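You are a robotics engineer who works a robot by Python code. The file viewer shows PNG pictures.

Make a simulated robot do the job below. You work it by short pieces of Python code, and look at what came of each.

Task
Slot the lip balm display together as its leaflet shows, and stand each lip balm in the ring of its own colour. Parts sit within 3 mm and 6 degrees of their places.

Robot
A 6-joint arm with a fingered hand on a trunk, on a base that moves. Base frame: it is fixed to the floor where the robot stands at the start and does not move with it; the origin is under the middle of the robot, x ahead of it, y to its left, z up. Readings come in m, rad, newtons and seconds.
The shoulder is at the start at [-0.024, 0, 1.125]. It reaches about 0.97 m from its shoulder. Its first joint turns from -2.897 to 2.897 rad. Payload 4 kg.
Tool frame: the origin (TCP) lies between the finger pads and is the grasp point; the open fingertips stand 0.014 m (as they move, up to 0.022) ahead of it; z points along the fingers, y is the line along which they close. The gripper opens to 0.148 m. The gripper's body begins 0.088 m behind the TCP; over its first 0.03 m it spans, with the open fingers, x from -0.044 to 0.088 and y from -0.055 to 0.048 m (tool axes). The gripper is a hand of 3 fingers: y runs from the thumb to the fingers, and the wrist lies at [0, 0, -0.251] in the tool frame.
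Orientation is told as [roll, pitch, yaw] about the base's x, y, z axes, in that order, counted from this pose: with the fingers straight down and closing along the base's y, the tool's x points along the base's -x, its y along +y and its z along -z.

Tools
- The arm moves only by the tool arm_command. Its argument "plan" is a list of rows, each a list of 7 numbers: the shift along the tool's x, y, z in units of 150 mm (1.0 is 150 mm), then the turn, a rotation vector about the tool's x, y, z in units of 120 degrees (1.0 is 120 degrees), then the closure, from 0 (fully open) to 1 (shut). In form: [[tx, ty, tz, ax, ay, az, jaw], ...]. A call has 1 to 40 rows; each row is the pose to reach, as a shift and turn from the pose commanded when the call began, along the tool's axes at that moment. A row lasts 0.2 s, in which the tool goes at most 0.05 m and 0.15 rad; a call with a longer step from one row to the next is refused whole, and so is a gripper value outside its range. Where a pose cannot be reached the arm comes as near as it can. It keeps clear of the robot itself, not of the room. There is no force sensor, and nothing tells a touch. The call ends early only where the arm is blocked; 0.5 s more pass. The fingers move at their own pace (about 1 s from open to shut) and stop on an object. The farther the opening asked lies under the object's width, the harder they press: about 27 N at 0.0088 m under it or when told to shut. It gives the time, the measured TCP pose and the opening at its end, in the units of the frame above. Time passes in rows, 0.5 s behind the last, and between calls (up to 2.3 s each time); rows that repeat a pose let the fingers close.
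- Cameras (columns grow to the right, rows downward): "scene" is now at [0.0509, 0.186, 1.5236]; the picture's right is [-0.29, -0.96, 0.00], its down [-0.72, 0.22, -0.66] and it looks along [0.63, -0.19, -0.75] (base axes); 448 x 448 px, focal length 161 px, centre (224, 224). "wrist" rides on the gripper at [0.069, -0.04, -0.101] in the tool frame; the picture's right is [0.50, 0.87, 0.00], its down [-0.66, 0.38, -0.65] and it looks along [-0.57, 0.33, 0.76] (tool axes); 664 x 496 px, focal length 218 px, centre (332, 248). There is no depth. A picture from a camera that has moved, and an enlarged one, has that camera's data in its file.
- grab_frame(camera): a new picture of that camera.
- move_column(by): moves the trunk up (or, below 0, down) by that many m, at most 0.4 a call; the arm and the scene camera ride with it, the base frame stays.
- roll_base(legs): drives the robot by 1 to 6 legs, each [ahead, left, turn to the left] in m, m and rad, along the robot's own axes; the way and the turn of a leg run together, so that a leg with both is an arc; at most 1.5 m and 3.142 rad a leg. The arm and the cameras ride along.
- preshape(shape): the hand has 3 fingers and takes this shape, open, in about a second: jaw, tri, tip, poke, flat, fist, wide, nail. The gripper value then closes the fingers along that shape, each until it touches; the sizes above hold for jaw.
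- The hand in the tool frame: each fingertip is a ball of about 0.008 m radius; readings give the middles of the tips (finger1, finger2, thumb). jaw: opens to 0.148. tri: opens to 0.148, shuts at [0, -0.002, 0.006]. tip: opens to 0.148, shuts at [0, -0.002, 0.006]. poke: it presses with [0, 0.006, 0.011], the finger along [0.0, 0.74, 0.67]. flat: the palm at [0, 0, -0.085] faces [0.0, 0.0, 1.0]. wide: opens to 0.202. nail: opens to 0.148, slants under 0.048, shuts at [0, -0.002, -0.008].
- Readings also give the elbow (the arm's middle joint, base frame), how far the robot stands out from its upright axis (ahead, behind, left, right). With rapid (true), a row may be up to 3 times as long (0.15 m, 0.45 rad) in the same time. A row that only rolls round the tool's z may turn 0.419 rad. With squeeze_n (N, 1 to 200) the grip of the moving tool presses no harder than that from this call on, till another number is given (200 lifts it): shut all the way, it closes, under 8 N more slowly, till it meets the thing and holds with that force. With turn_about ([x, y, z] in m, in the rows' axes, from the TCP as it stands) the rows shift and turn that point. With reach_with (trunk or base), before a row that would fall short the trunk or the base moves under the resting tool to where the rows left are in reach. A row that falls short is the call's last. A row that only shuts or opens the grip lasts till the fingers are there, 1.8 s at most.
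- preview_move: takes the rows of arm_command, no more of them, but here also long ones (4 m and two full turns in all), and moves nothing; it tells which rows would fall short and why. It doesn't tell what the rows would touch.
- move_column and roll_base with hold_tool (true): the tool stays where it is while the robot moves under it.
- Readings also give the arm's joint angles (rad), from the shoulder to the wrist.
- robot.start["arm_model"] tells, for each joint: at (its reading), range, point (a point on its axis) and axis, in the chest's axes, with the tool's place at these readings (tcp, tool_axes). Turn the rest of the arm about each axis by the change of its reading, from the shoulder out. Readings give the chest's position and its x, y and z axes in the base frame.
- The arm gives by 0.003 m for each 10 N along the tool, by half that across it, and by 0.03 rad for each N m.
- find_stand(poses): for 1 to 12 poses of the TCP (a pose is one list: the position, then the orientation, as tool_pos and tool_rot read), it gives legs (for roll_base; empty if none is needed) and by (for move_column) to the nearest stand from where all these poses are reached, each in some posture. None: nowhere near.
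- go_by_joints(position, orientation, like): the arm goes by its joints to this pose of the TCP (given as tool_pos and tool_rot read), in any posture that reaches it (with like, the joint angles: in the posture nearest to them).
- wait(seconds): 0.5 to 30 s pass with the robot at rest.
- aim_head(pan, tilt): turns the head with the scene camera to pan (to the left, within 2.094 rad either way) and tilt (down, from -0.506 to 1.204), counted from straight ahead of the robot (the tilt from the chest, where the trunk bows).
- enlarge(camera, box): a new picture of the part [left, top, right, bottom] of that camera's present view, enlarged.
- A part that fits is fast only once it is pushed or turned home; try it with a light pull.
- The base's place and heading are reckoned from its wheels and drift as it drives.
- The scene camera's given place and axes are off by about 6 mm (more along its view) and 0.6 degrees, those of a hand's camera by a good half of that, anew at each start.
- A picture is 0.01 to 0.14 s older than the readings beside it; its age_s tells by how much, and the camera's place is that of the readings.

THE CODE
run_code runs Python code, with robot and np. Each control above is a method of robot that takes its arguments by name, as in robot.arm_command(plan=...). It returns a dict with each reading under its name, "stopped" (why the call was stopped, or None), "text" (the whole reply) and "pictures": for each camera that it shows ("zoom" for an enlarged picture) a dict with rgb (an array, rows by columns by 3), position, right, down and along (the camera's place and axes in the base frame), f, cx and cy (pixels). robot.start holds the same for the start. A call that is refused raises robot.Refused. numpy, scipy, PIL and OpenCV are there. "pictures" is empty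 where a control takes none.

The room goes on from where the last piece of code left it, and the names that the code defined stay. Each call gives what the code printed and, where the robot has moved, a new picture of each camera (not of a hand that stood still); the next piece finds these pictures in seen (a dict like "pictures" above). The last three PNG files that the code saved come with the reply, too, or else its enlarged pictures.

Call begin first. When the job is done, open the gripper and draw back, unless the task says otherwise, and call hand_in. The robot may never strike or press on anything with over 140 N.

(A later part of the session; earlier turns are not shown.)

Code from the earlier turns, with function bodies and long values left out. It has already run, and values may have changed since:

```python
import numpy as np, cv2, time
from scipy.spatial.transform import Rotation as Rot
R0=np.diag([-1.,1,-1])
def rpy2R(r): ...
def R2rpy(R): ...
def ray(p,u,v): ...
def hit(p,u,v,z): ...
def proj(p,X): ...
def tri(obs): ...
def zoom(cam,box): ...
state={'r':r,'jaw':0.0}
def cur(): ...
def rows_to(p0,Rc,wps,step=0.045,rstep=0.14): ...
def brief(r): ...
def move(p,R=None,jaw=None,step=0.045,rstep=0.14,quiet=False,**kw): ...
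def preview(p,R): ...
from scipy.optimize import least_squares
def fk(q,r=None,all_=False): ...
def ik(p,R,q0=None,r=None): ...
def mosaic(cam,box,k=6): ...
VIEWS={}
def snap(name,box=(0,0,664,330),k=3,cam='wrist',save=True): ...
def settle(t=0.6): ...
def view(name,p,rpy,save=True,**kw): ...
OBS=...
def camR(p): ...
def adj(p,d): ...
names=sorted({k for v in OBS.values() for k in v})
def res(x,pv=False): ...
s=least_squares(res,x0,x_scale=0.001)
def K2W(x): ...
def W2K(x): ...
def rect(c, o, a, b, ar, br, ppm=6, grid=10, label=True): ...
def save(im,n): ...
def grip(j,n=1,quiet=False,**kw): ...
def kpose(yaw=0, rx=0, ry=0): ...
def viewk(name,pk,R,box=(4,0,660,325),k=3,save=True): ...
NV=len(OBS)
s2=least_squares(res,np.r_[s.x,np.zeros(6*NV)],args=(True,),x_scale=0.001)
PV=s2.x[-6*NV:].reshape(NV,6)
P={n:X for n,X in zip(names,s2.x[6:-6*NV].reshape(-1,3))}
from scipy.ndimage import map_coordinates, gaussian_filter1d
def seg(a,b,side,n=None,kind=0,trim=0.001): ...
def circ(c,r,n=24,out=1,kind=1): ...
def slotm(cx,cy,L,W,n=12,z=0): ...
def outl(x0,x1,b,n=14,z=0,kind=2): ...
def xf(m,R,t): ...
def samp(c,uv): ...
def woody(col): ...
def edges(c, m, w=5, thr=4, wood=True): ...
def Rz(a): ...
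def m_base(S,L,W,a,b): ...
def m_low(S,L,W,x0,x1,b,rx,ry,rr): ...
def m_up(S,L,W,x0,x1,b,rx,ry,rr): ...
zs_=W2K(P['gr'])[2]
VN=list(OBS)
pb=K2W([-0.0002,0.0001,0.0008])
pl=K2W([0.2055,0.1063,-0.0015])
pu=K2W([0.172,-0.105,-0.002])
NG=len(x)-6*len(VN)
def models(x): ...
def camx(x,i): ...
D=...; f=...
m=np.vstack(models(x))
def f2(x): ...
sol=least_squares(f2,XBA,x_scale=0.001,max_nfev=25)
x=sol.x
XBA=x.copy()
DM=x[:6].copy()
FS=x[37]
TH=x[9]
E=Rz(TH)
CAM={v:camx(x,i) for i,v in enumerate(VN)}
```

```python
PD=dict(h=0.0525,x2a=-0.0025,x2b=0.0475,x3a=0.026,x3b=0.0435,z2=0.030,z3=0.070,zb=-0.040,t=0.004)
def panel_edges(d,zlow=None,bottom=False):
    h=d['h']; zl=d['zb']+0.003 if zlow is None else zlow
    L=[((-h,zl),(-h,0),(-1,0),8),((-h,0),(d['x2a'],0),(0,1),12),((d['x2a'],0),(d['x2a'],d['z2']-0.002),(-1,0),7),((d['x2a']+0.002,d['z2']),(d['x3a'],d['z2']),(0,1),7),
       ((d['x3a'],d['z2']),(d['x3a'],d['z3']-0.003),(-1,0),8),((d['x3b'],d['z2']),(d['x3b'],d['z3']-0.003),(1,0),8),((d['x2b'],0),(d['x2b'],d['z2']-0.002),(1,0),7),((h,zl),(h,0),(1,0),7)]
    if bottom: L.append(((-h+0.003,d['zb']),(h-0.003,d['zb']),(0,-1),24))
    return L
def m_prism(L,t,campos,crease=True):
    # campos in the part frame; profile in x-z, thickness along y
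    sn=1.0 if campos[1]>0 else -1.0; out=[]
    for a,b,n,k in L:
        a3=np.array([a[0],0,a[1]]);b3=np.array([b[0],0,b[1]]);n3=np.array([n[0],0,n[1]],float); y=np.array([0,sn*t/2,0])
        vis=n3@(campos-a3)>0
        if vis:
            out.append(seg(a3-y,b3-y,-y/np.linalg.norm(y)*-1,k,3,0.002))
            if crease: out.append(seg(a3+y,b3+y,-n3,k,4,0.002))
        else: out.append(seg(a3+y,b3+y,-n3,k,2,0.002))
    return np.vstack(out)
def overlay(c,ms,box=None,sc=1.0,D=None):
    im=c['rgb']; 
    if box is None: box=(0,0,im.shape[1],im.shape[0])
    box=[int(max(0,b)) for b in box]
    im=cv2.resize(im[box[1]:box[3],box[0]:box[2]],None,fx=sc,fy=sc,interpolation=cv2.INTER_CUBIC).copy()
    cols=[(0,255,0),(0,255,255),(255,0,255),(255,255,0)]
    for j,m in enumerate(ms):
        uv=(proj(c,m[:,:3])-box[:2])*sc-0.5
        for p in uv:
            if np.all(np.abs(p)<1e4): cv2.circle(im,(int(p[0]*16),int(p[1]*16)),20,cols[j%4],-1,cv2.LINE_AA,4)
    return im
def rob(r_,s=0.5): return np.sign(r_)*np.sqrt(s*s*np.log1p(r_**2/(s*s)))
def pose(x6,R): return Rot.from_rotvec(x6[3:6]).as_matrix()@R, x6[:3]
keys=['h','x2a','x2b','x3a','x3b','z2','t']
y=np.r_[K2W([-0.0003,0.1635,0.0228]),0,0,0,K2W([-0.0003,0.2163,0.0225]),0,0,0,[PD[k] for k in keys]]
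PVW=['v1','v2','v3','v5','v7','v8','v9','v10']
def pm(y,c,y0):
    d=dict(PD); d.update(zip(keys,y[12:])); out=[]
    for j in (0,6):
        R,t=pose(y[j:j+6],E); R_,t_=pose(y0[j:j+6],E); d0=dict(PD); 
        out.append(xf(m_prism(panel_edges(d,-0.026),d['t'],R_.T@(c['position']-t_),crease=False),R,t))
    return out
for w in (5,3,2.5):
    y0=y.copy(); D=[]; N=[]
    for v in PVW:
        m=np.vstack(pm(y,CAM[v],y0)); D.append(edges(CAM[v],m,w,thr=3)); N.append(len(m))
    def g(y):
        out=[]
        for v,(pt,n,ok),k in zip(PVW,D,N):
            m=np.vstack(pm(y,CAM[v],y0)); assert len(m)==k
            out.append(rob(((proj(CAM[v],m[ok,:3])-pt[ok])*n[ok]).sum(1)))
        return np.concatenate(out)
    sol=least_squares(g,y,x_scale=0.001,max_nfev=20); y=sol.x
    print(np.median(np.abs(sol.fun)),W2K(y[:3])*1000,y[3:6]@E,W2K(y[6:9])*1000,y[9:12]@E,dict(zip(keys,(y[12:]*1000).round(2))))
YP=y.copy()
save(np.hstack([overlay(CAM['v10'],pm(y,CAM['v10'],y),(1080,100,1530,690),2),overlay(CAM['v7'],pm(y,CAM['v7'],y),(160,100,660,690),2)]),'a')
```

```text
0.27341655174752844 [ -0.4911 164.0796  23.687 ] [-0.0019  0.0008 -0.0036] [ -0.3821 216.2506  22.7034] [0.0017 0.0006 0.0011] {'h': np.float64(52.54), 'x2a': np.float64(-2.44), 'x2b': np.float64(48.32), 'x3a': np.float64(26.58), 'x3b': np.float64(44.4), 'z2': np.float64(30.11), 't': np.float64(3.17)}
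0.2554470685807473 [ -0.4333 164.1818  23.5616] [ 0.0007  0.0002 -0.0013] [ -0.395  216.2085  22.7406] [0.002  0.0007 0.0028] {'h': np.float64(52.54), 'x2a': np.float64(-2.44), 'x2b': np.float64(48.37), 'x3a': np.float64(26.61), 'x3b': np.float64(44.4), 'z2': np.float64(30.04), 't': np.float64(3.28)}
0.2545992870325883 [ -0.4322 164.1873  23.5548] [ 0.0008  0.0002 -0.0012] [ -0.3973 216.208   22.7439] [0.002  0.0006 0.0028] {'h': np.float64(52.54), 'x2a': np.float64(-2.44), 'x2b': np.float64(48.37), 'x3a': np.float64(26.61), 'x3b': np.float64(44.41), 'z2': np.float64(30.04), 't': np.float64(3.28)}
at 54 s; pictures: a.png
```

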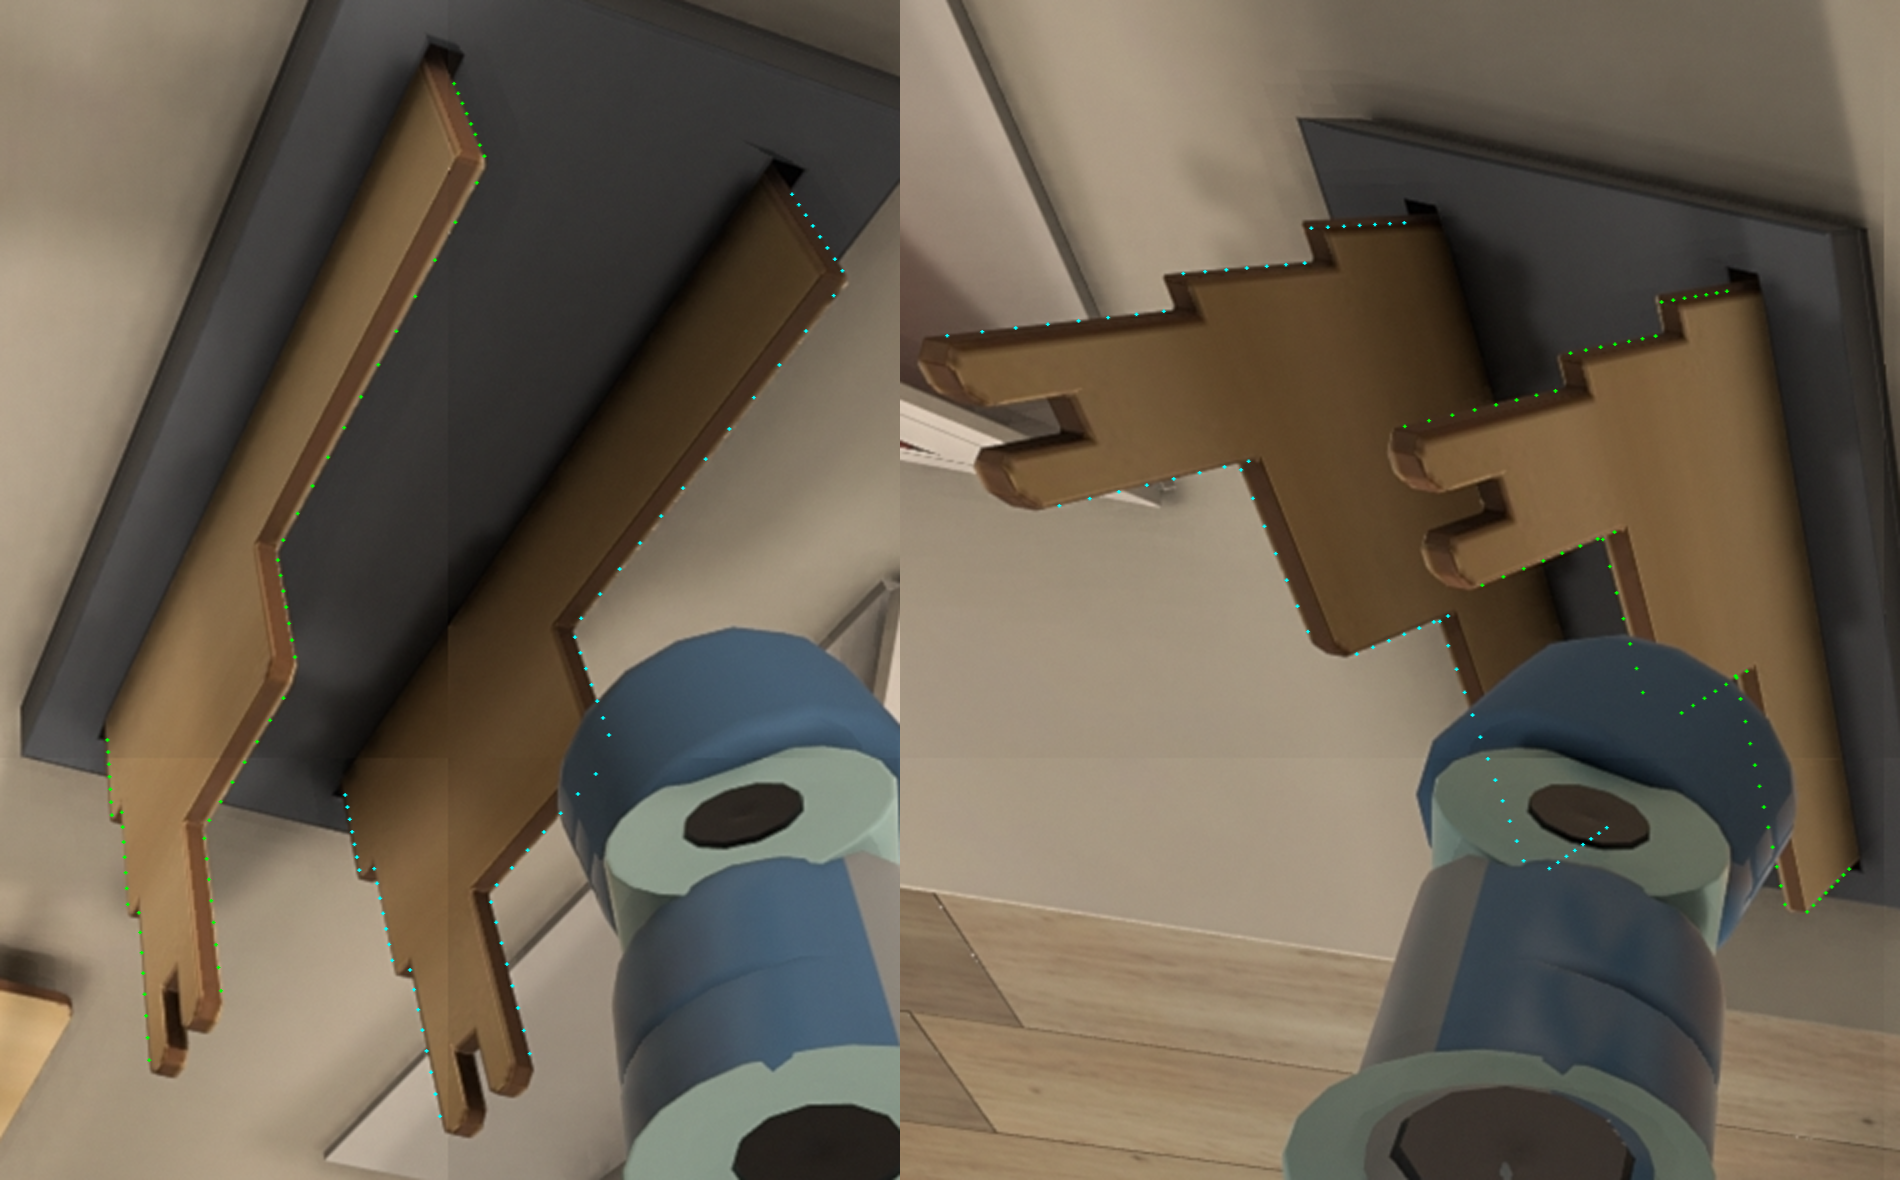

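```python
PD=dict(h=0.053,x2a=-0.003,x2b=0.048,x3a=0.026,x3b=0.044,z2=0.030,z3=0.070,zb=-0.040,t=0.004,b=0.0005)
def m_prism(L,t,campos,b=0.0005,cp0=None):
    cp0=campos if cp0 is None else cp0
    sn=1.0 if cp0[1]>0 else -1.0; out=[]
    for a,b_,n,k in L:
        a3=np.array([a[0],0,a[1]]);b3=np.array([b_[0],0,b_[1]]);n3=np.array([n[0],0,n[1]],float)
        vis=n3@(cp0-a3)>0
        yd=np.array([0,-sn if vis else sn,0.])
        off=yd*(t/2-b)-n3*b; T=(b3-a3)/np.linalg.norm(b3-a3)
        mm=np.cross(T,a3+off-campos); mm/=np.linalg.norm(mm); mm*=np.sign(mm@(n3+yd))
        out.append(seg(a3+off+b*mm,b3+off+b*mm,-mm,k,3 if vis else 2,0.002))
    return np.vstack(out)
keys=['h','x2a','x2b','x3a','x3b','z2','b']
y=np.r_[K2W([0.0,0.1642,0.0232]),0,0,0,K2W([0.0,0.2162,0.0230]),0,0,0,[PD[k] for k in keys]]
def pm(y,c,y0):
    d=dict(PD); d.update(zip(keys,y[12:])); out=[]
    for j in (0,6):
        R,t=pose(y[j:j+6],E); R_,t_=pose(y0[j:j+6],E); cp=R_.T@(c['position']-t_)
        L=panel_edges(d,-0.026)
        out.append(xf(m_prism(L,d['t'],cp,d['b']),R,t))
    return out
for w in (3,2.5):
    y0=y.copy(); D=[]; N=[]
    for v in PVW:
        m=np.vstack(pm(y,CAM[v],y0)); D.append(edges(CAM[v],m,w,thr=3)); N.append(len(m))
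    sol=least_squares(g,y,x_scale=0.001,max_nfev=20); y=sol.x
    print(np.median(np.abs(sol.fun)),W2K(y[:3])*1000,y[3:6]@E,W2K(y[6:9])*1000,y[9:12]@E,dict(zip(keys,(y[12:]*1000).round(2).tolist())))
YP=y.copy()
# camera in tool frame, averaged
ps=[];rs=[]
for v in VN:
    c=CAM[v]; ps.append(c['tR'].T@(c['position']-c['tp'])); rs.append(Rot.from_matrix(c['tR'].T@camR(c)))
CP=np.mean(ps,0); CR=Rot.concatenate(rs).mean().as_matrix(); print(CP,np.std(ps,0),CR.T)
move(K2W([0.018,0.1675,0.16]),kpose(0)); grip(0.6)
move(K2W([0.018,0.1675,0.115]),kpose(0)); settle()
```

```text
0.28108533792394125 [ -0.0312 164.3294  23.523 ] [0.0085 0.0013 0.0052] [  0.0315 216.1935  22.7891] [0.0013 0.0014 0.0028] {'h': 53.02, 'x2a': -2.95, 'x2b': 47.99, 'x3a': 26.05, 'x3b': 44.01, 'z2': 30.07, 'b': 0.77}
0.27659024918024155 [ -0.0362 164.3406  23.5086] [0.0088 0.0014 0.0055] [  0.0386 216.1948  22.7894] [0.0014 0.0011 0.0028] {'h': 53.02, 'x2a': -2.95, 'x2b': 47.98, 'x3a': 26.06, 'x3b': 44.01, 'z2': 30.04, 'b': 0.77}
[ 0.0695 -0.0394 -0.1013] [0.0005 0.0007 0.0005] [[ 0.4955  0.8686  0.002 ]
 [-0.6546  0.375  -0.6564]
 [-0.5709  0.3239  0.7544]]
t 55.0 pos [0.4339, 0.3107, 0.9794] rot [0.0, 0.001, 0.187] gap 0.1473 q [-0.616, 0.524, 0.0, 1.573, -0.094, 0.937, -1.091] stopped None
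jaw 0.6 gap 0.0569 tips [[0.0322, 0.0181, 0.0061], [-0.031, 0.0184, 0.0063], [-0.0003, -0.0369, 0.0058]] None
t 58.2 pos [0.4321, 0.31, 0.9319] rot [0.001, 0.001, 0.185] gap 0.0595 q [-0.611, 0.592, 0.0, 1.607, -0.101, 0.834, -1.082] stopped None
at 59 s; pictures: scene, wrist
```

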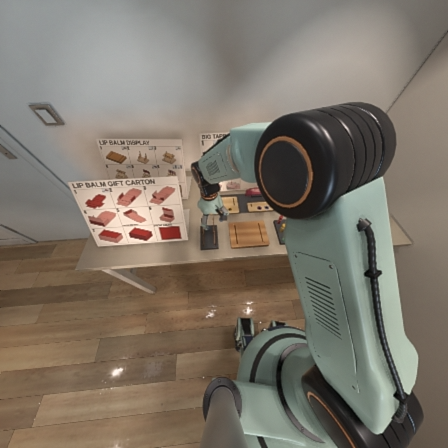

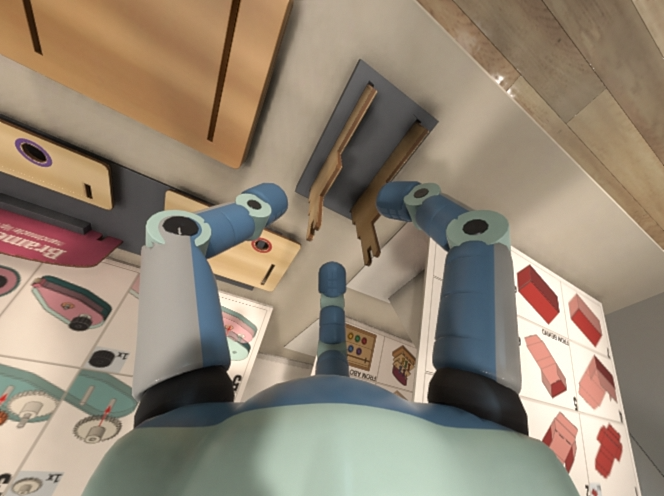

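```python
PD['b']=0.00075
MB,ML,MU=models(XBA)
STATIC={'base':MB,'low':ML,'up':MU}
def fitcam(c0,m,ws=(7,4,2.5),sig=(0.0006,0.001),verbose=True):
    d=np.zeros(6); k=c0['f']/652
    wt=np.where(m[:,9]>=2,0.5,1.0)
    for w in ws:
        pt,n,ok=edges(adj(c0,d),m,w*max(1,k**0.7))
        def f(d): return np.r_[rob(((proj(adj(c0,d),m[ok,:3])-pt[ok])*n[ok]).sum(1)/k,0.5 if w<5 else 1.5)*wt[ok],d/np.r_[[sig[0]]*3,[sig[1]]*3]]
        s=least_squares(f,d,x_scale=0.001); d=s.x
    r_=((proj(adj(c0,d),m[ok,:3])-pt[ok])*n[ok]).sum(1)
    if verbose: print('camfit n',ok.sum(),'inl',(np.abs(r_)<k).sum(),'med',np.median(np.abs(r_)).round(2),'d',(d*1000).round(2))
    return adj(c0,d)
def toolof(c):
    R=camR(c)@CR.T; return c['position']-R@CP,R
def kang(R): return Rot.from_matrix(E.T@R@R0).as_rotvec()
def look(name,box=(112,0,550,325),k=3,static=None,save=False):
    M=snap(name,box,k,save=save); M['_f']=M['rgb'].astype(np.float32)
    c=adj(M,DM); c['f']=c['f']*FS
    c=fitcam(c,np.vstack([STATIC[s] for s in (static or STATIC)]))
    c['tool']=toolof(c); CAM[name]=c
    print('tool(kit mm)',(W2K(c['tool'][0])*1000).round(2),'ang',kang(c['tool'][1]).round(4),' reading',(W2K(M['tp'])*1000).round(1),kang(M['tR']).round(3))
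    return c
def nudge(dp=(0,0,0),dr=(0,0,0),step=0.01,about=None,jaw=None,hold=0,quiet=False,**kw):
    # shift dp and turn dr, both in kit axes, from the commanded pose; about = world point that the turn is about
    p0,Rc=cur(); dR=Rot.from_rotvec(E@np.array(dr,float)).as_matrix()
    p=p0+E@np.array(dp,float)
    if about is not None: p=p+(dR-np.eye(3))@(p0-about)
    if jaw is None: jaw=state['jaw']
    rows=rows_to(p0,Rc,[(p,dR@Rc,jaw)],step,0.1); rows+=[rows[-1]]*hold
    r=robot.arm_command(plan=rows,**kw); state['r']=r; state['jaw']=jaw
    if not quiet or r['stopped']: print('-> kit',(W2K(r['tool_pos'])*1000).round(1),kang(rpy2R(r['tool_rot'])).round(3),'gap',r['finger_gap'],'stopped',r['stopped'])
    return r
def goto(c,pk,R,**kw):
    # from the tool pose seen in picture c to kit point pk
    p,Rt=c['tool']; return nudge(np.array(pk)-W2K(p),E.T@Rot.from_matrix(R@Rt.T).as_rotvec(),**kw)
c=look('a')
goto(c,[0.018,0.1677,0.070],kpose(0),hold=2)
c=look('a',save=True)
```

```text
camfit n 144 inl 143 med 0.12 d [-0.52  0.14  0.22  0.18  0.01 -0.36]
tool(kit mm) [ 16.64 169.07 113.87] ang [ 0.0008 -0.0014  0.0039]  reading [ 17.6 167.5 113.8] [ 0.001 -0.001  0.003]
-> kit [ 16.  165.6  68.5] [ 0.001 -0.    -0.006] gap 0.0595 stopped None
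camfit n 158 inl 155 med 0.13 d [-0.47  1.03 -1.2  -0.23  0.28 -1.11]
tool(kit mm) [ 15.19 166.86  69.11] ang [ 0.0004 -0.0013 -0.004 ]  reading [ 16.  165.6  68.5] [ 0.001 -0.    -0.006]
at 60 s; pictures: scene, wrist, a.png
```

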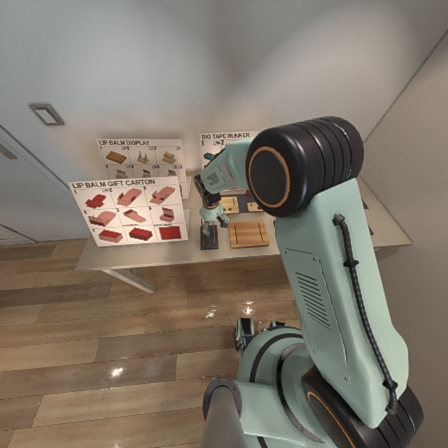

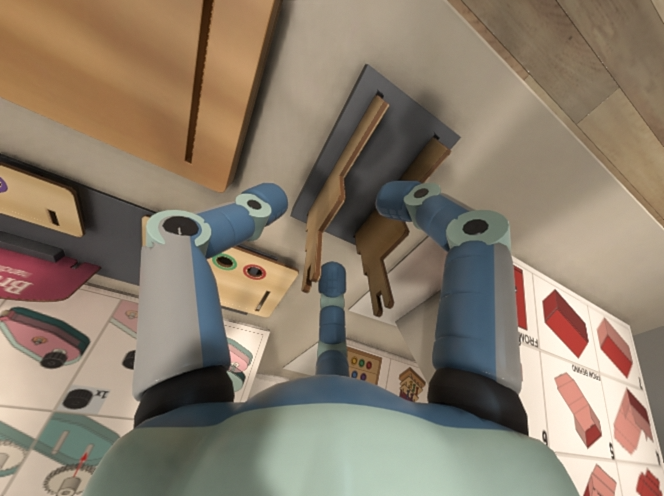

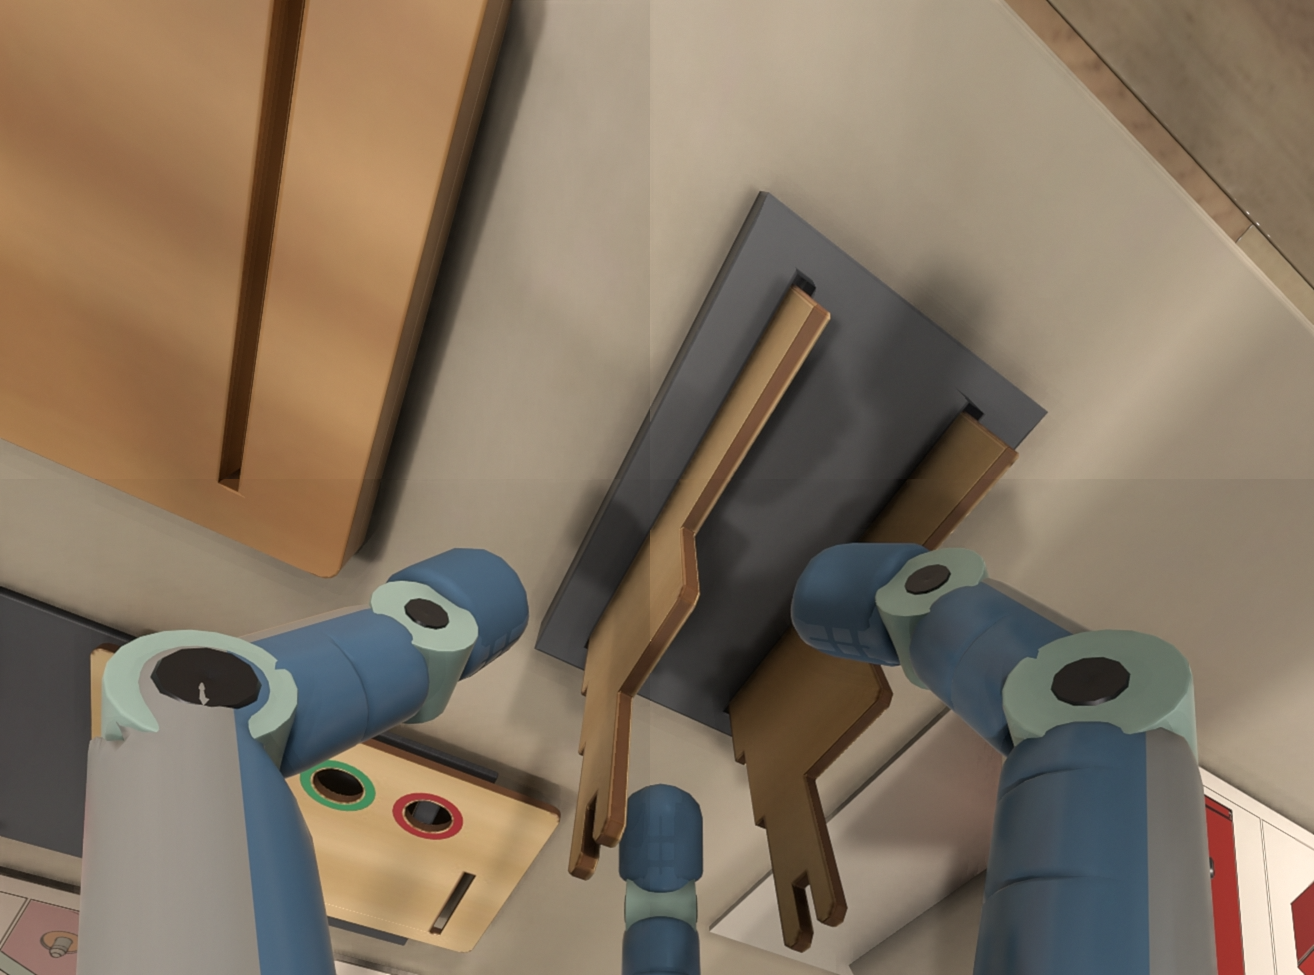

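```python
goto(c,[0.018,0.1677,0.041],kpose(0.003),hold=2)
for i in range(3):
    c=look('a',box=(112,0,333,325))
    goto(c,[0.018,0.1677,0.041],kpose(0.003),hold=2)
c=look('a',save=True)
```

```text
-> kit [ 19.3 168.7  40.9] [0.002 0.    0.003] gap 0.0595 stopped None
camfit n 139 inl 135 med 0.11 d [-0.24  0.   -1.14  0.59  0.37 -1.05]
tool(kit mm) [ 18.9  167.8   41.22] ang [0.0008 0.0014 0.0045]  reading [ 19.3 168.7  40.9] [0.002 0.    0.003]
-> kit [ 18.4 168.2  41.1] [0.002 0.    0.003] gap 0.0595 stopped None
camfit n 138 inl 136 med 0.12 d [ 0.44 -0.26 -0.37  0.32 -0.18 -0.08]
tool(kit mm) [ 17.82 167.81  41.05] ang [0.0014 0.0006 0.0049]  reading [ 18.4 168.2  41.1] [0.002 0.    0.003]
-> kit [ 18.8 167.5  41.4] [0.002 0.    0.003] gap 0.0595 stopped None
camfit n 139 inl 136 med 0.1 d [-0.06  0.79 -0.96  0.47  1.16 -1.65]
tool(kit mm) [ 18.82 167.74  41.08] ang [0.001  0.0004 0.0043]  reading [ 18.8 167.5  41.4] [0.002 0.    0.003]
-> kit [ 19.1 166.8  39.6] [-0.005 -0.001 -0.004] gap 0.0595 stopped None
camfit n 139 inl 138 med 0.09 d [-0.29 -0.05 -0.05  0.13 -0.   -0.17]
tool(kit mm) [ 17.65 167.51  40.64] ang [-0.0054  0.0011 -0.0022]  reading [ 19.1 166.8  39.6] [-0.005 -0.001 -0.004]
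at 64 s; pictures: scene, wrist, a.png
```

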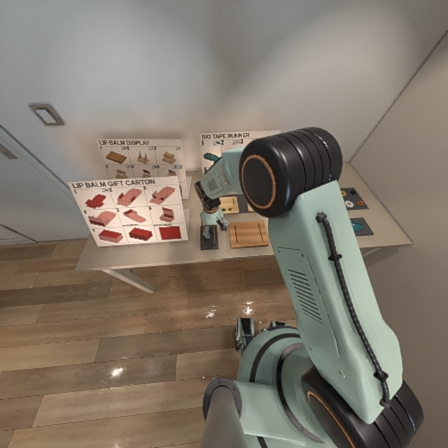

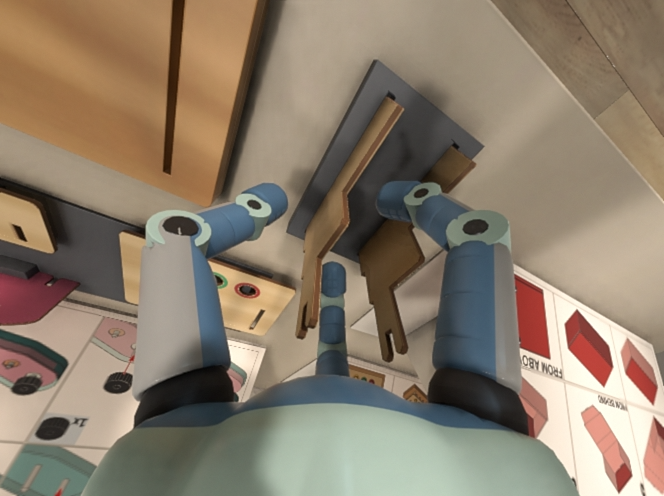

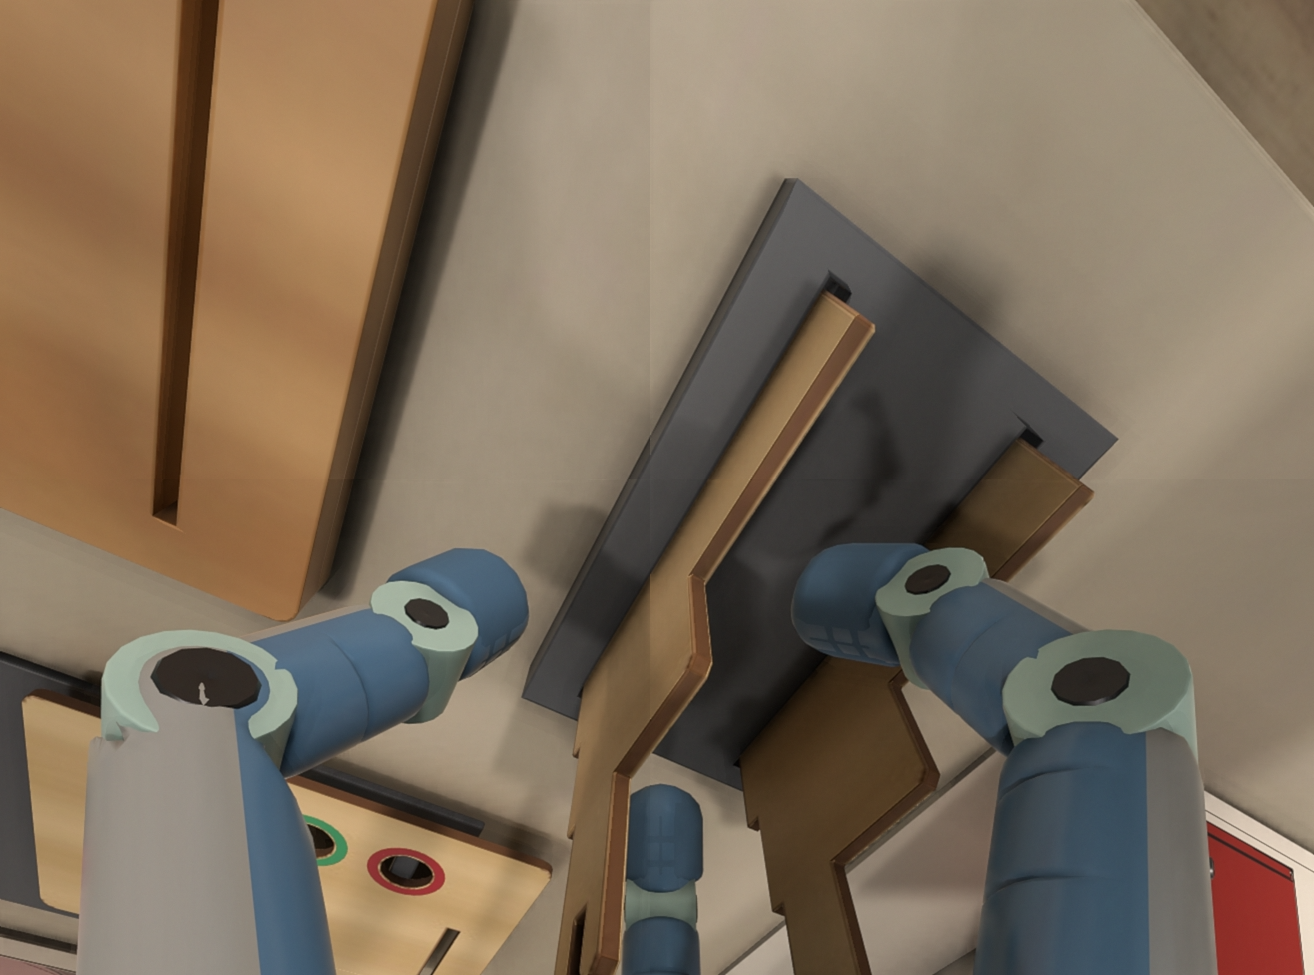

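```python
grip(0.78); grip(0.86)
grip(1.0,n=3,squeeze_n=15)
c=look('a',save=True)
```

```text
jaw 0.78 gap 0.0343 tips [[0.0206, 0.0121, 0.0051], [-0.0208, 0.0125, 0.0043], [-0.0008, -0.0243, 0.0059]] None
jaw 0.86 gap 0.0204 tips [[0.0077, 0.005, 0.0016], [-0.0085, 0.0058, 0.0019], [0.0006, -0.0125, 0.003]] None
jaw 1.0 gap 0.003 tips [[0.0071, 0.0039, 0.0076], [-0.0066, 0.0031, 0.0071], [-0.0009, -0.015, 0.0059]] None
camfit n 161 inl 159 med 0.16 d [-0.37 -0.04  0.07  0.17  0.36  0.06]
tool(kit mm) [ 17.87 167.64  40.87] ang [-0.0049  0.0012 -0.0019]  reading [ 19.4 167.   39.9] [-0.003 -0.002 -0.004]
at 68 s; pictures: scene, wrist, a.png
```

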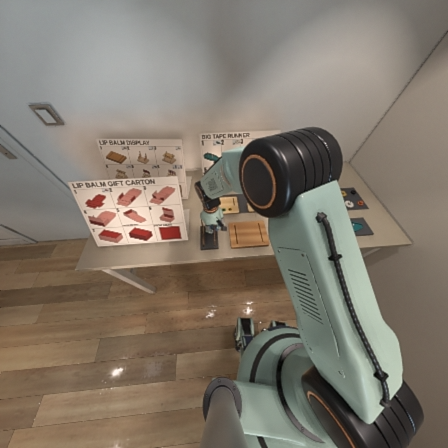

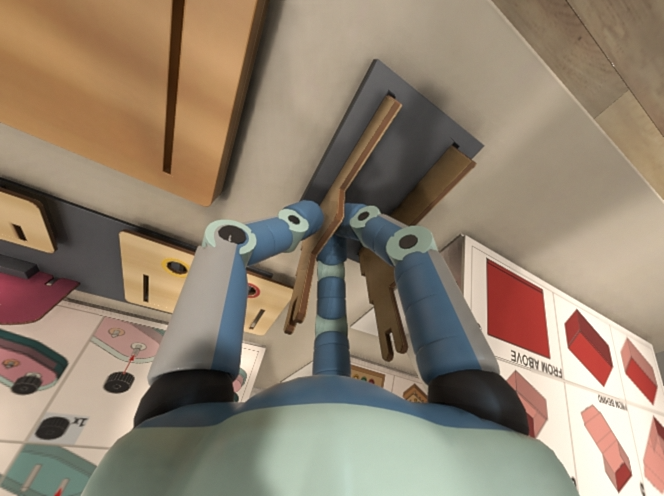

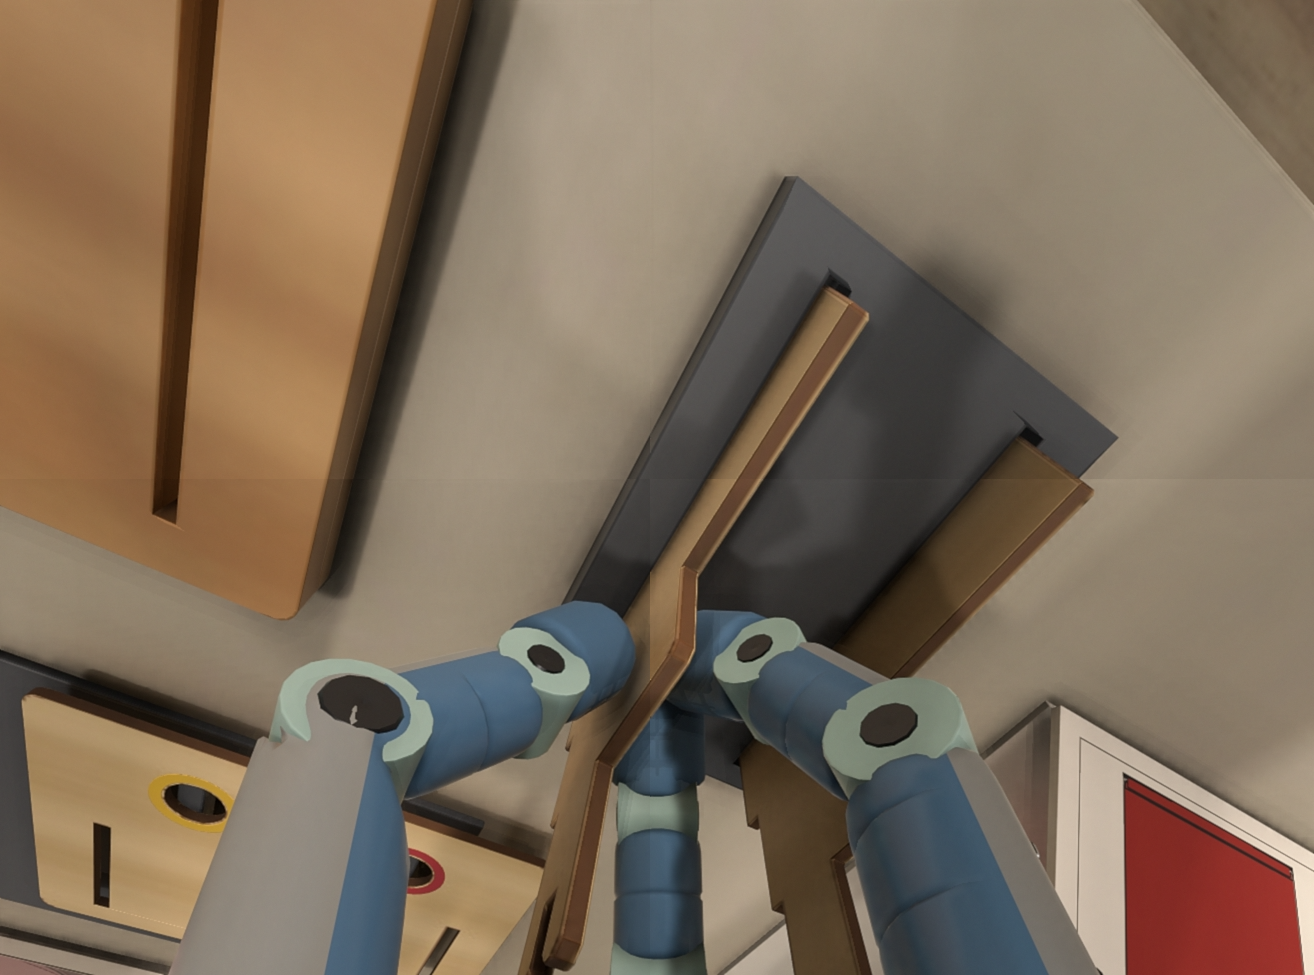

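```python
def fitobj(c,mfun,R,t,ws=(12,6,3,2.5),sig=(0.003,0.05),verbose=True,thr=3,wood=True,mask=None):
    k=c['f']/652; R=R.copy(); t=np.array(t,float); R_i,t_i=R.copy(),t.copy()
    for w in ws:
        m0=mfun(R.T@(c['position']-t)); pt,n,ok=edges(c,xf(m0,R,t),w*max(1,k**0.7),thr=thr,wood=wood)
        if mask is not None: ok&=mask(c,xf(m0,R,t))
        def rr(d): return ((proj(c,m0[ok,:3]@(Rot.from_rotvec(d[3:]).as_matrix()@R).T+t+d[:3])-pt[ok])*n[ok]).sum(1)/k
        def f(d): return np.r_[rob(rr(d),0.5 if w<5 else 2.0),(t+d[:3]-t_i)/sig[0],Rot.from_matrix(Rot.from_rotvec(d[3:]).as_matrix()@R@R_i.T).as_rotvec()/sig[1]]
        s=least_squares(f,np.zeros(6),x_scale=0.001); r_=rr(s.x); R=Rot.from_rotvec(s.x[3:]).as_matrix()@R; t=t+s.x[:3]
    cov=np.linalg.inv(s.jac.T@s.jac)*0.4**2
    if verbose: print('obj n',ok.sum(),'inl',(np.abs(r_)<1).sum(),'med',np.median(np.abs(r_)).round(2),'pos',(W2K(t)*1000).round(2),'ang',Rot.from_matrix(E.T@R).as_rotvec().round(4),'sd',(np.sqrt(np.diag(cov))*1000).round(2))
    return R,t,xf(m0,R,t)[ok]
mp_hold=lambda cp: m_prism(panel_edges(PD,-0.024),PD['t'],cp,PD['b'])
Rp,tp,mm=fitobj(c,mp_hold,E@Rot.from_euler('x',0.045).as_matrix(),K2W([0,0.1625,0.0232]))
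pT,RT=c['tool']; print('in tool',RT.T@(tp+Rp@[0.018,0,0.012]-pT))
save(overlay(c,[mm],(480,250,930,975),2),'a')
```

```text
obj n 60 inl 52 med 0.17 pos [ -0.76 162.16  23.5 ] ang [ 0.0619  0.0006 -0.0044] sd [0.03 0.04 0.15 1.34 2.03 0.66]
in tool [ 0.0006 -0.0063  0.0054]
at 68 s; pictures: a.png
```

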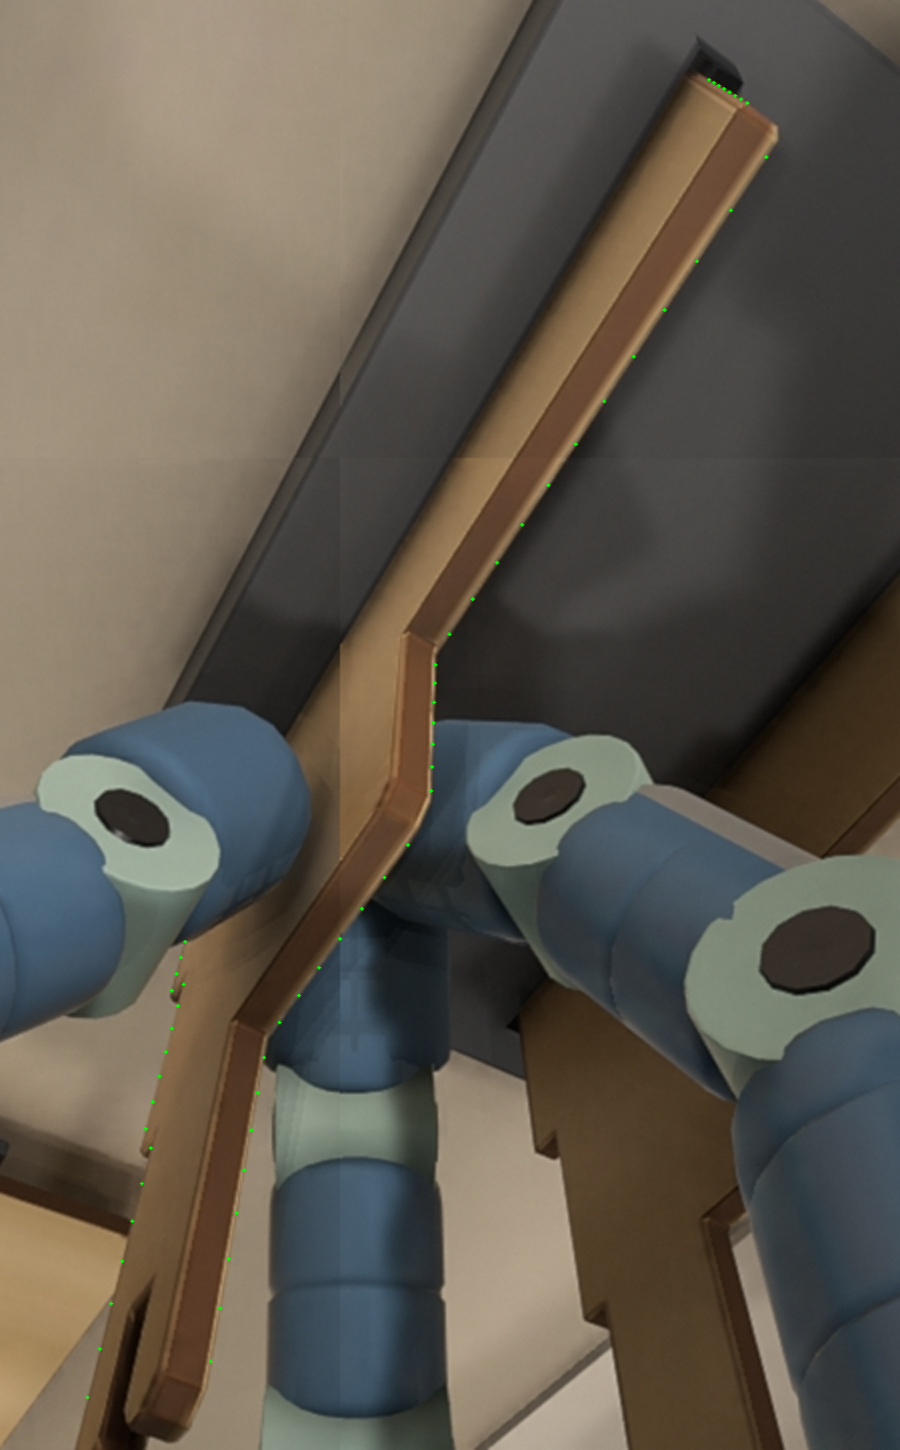

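```python
grip(0.78,n=3)
nudge([0,0.0029,0],hold=2)
grip(0.86)
grip(1.0,n=4,squeeze_n=15)
c=look('a')
Rp,tp,mm=fitobj(c,mp_hold,E@Rot.from_euler('x',0.01).as_matrix(),K2W([0,0.164,0.0232]))
pT,RT=c['tool']; print('in tool',RT.T@(tp+Rp@[0.018,0,0.012]-pT))
save(overlay(c,[mm],(480,250,930,975),1.3),'a')
```

```text
jaw 0.78 gap 0.031 tips [[0.0209, 0.0115, 0.0061], [-0.0215, 0.0129, 0.0063], [-0.0002, -0.0244, 0.0063]] None
-> kit [ 18.5 170.3  41.7] [-0.004 -0.002 -0.004] gap 0.031 stopped None
jaw 0.86 gap 0.02 tips [[0.0149, 0.009, 0.0061], [-0.0152, 0.0088, 0.0056], [0.0, -0.0176, 0.0062]] None
jaw 1.0 gap 0.0031 tips [[0.0063, 0.0049, 0.0055], [-0.005, 0.0046, 0.005], [-0.0001, -0.0109, 0.0063]] None
camfit n 163 inl 157 med 0.13 d [ 0.94 -0.38 -0.38  0.08  0.63 -0.17]
tool(kit mm) [ 18.21 170.18  40.41] ang [-0.0055  0.002  -0.0021]  reading [ 18.4 169.8  41.6] [-0.004 -0.002 -0.004]
obj n 41 inl 41 med 0.24 pos [ -0.54 163.47  22.49] ang [-0.066  -0.0181  0.0033] sd [0.04 0.06 0.17 2.07 2.99 1.45]
in tool [ 0.0009 -0.0058  0.0057]
at 73 s; pictures: scene, wrist, a.png
```

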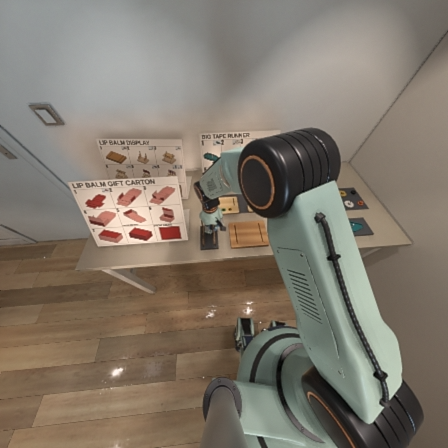

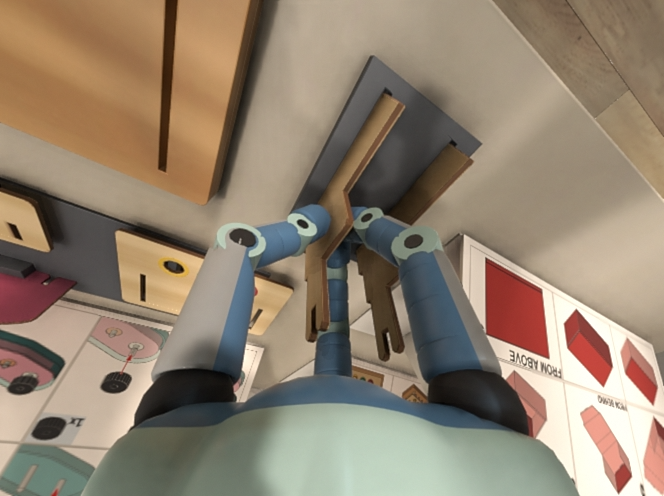

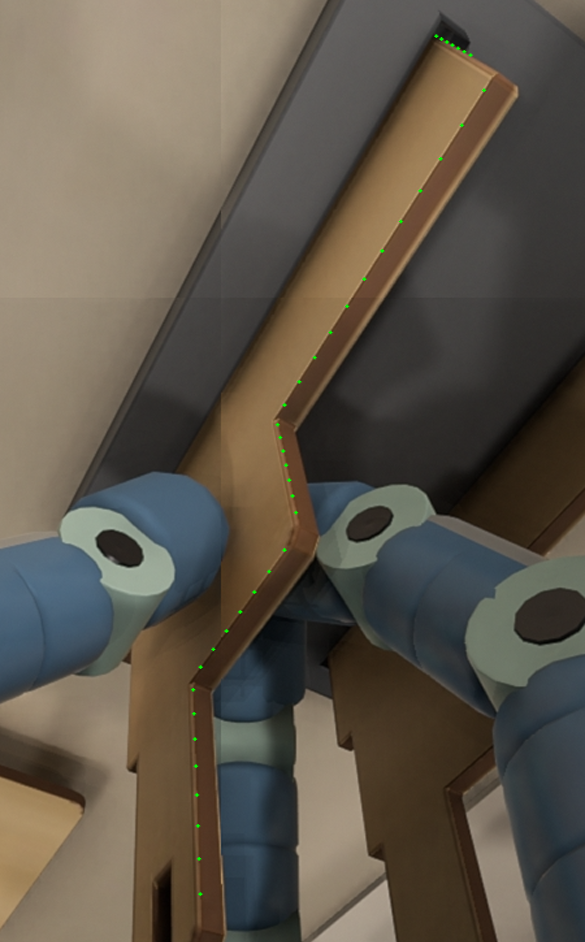

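```python
def m_prism(L,t,campos,b=0.0005,crease=0.0005):
    sn=1.0 if campos[1]>0 else -1.0; out=[]
    for a,b_,n,k in L:
        a3=np.array([a[0],0,a[1]]);b3=np.array([b_[0],0,b_[1]]);n3=np.array([n[0],0,n[1]],float)
        dv=campos-a3; vis=n3@dv>0
        yd=np.array([0,-sn if vis else sn,0.])
        off=yd*(t/2-b)-n3*b; T=(b3-a3)/np.linalg.norm(b3-a3)
        mm=np.cross(T,a3+off-campos); mm/=np.linalg.norm(mm); mm*=np.sign(mm@(n3+yd))
        out.append(seg(a3+off+b*mm,b3+off+b*mm,-mm,k,2,0.002))
        if crease and vis and n3@dv>0.5*abs(dv[1]):
            o=np.array([0,sn*(t/2-crease),0]); out.append(seg(a3+o,b3+o,[0,sn,0],k,0,0.002))
    return np.vstack(out)
def woody(col): return (col[...,0]>col[...,1]*1.07)&(col[...,0]>col[...,2]*1.33)&(col[...,0]>30)&(col[...,1]>col[...,0]*0.5)
def score(c,m,w=2.0,wood=True):
    pt,n,ok=edges(c,m,w*c['f']/652,thr=3,wood=wood); r_=((proj(c,m[:,:3])-pt)*n).sum(1)/(c['f']/652)
    return (np.exp(-r_[ok]**2/1.0)).sum()
def multifit(c,mfun,starts,ws=(10,5,3,2.5),**kw):
    best=None
    for R,t in starts:
        try: R1,t1,mm=fitobj(c,mfun,R,t,ws=ws,verbose=False,**kw)
        except Exception as e: continue
        sc=score(c,xf(mfun(R1.T@(c['position']-t1)),R1,t1),wood=kw.get('wood',True))
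        if best is None or sc>best[0]: best=(sc,R1,t1)
    return fitobj(c,mfun,best[1],best[2],ws=(3,2.5),**kw)
GP=np.array([0.018,0,0.012])
def fitpanel(c,mfun,full=True):
    pT,RT=c['tool']; st=[]
    for dy in (-0.0065,-0.0045,-0.0025):
        for a in (-0.12,-0.06,0,0.06,0.12):
            R=RT@R0@Rot.from_euler('x',a).as_matrix(); st.append((R,pT+RT@[0,dy,0.0055]-R@GP))
    if 'held' in state: st.append((RT@state['held'][0],pT+RT@state['held'][1]))
    Rp,tp,mm=multifit(c,mfun,st)
    state['held']=(RT.T@Rp,RT.T@(tp-pT))
    print('  in tool',(RT.T@(tp+Rp@GP-pT)*1000).round(2),Rot.from_matrix(R0@RT.T@Rp).as_rotvec().round(4))
    return Rp,tp,mm
t0=time.time()
Rp,tp,mm=fitpanel(c,mp_hold); print(time.time()-t0)
save(overlay(c,[mm],(480,250,930,975),1.3),'a')
```

```text
obj n 90 inl 86 med 0.18 pos [ -0.74 166.45  22.75] ang [-0.0718 -0.012   0.0024] sd [0.02 0.03 0.1  1.3  1.41 0.62]
  in tool [ 1.08 -2.8   5.49] [-0.0663 -0.014   0.0044]
5.084292411804199
at 73 s; pictures: a.png
```

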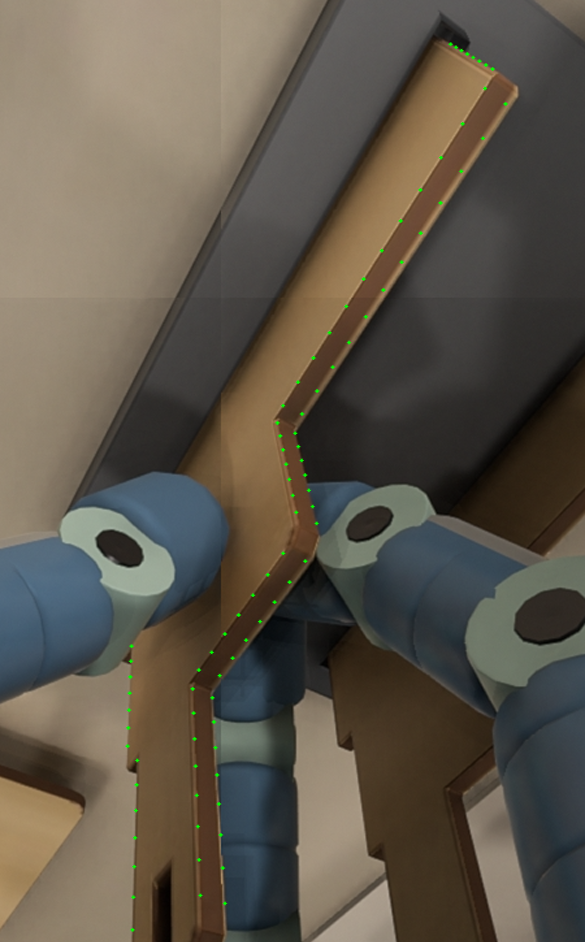

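```python
nudge([0,-0.003,0],step=0.0015,hold=2)
c=look('a'); Rp,tp,mm=fitpanel(c,mp_hold); print(state['r']['fingertips'])
nudge([0,0,0.006],step=0.002,hold=2)
c=look('a'); Rp,tp,mm=fitpanel(c,mp_hold); print(state['r']['fingertips'])
save(overlay(c,[mm],(480,150,1130,975),1.2),'a')
```

```text
-> kit [ 19.8 168.2  39.9] [-0.006 -0.001 -0.004] gap 0.0026 stopped None
camfit n 163 inl 159 med 0.17 d [-0.7   0.09 -0.09  0.54  0.92 -1.26]
tool(kit mm) [ 18.85 168.28  40.86] ang [-0.0041  0.0034 -0.0033]  reading [ 19.8 168.2  39.9] [-0.006 -0.001 -0.004]
obj n 90 inl 83 med 0.22 pos [ -0.16 165.23  22.97] ang [-0.0158 -0.0113  0.0004] sd [0.03 0.03 0.12 1.36 1.65 0.6 ]
  in tool [ 1.11 -2.83  5.7 ] [-0.0117 -0.0147  0.0037]
[[0.0063, 0.0049, 0.0055], [-0.005, 0.0046, 0.005], [-0.0001, -0.0109, 0.0063]]
-> kit [ 17.8 168.   46.3] [-0.006  0.001 -0.001] gap 0.0031 stopped None
camfit n 172 inl 169 med 0.13 d [-0.22  0.21  0.3   0.57  1.16 -0.92]
tool(kit mm) [ 18.02 168.04  45.9 ] ang [-0.0038  0.0011 -0.0022]  reading [ 17.8 168.   46.3] [-0.006  0.001 -0.001]
obj n 73 inl 71 med 0.15 pos [ -0.91 165.18  29.69] ang [-0.0138 -0.0202  0.0005] sd [0.02 0.03 0.11 1.34 1.58 0.58]
  in tool [ 1.17 -2.68  3.86] [-0.01   -0.0213  0.0026]
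[[0.0063, 0.0049, 0.0055], [-0.005, 0.0046, 0.005], [-0.0001, -0.0109, 0.0063]]
at 75 s; pictures: scene, wrist, a.png
```

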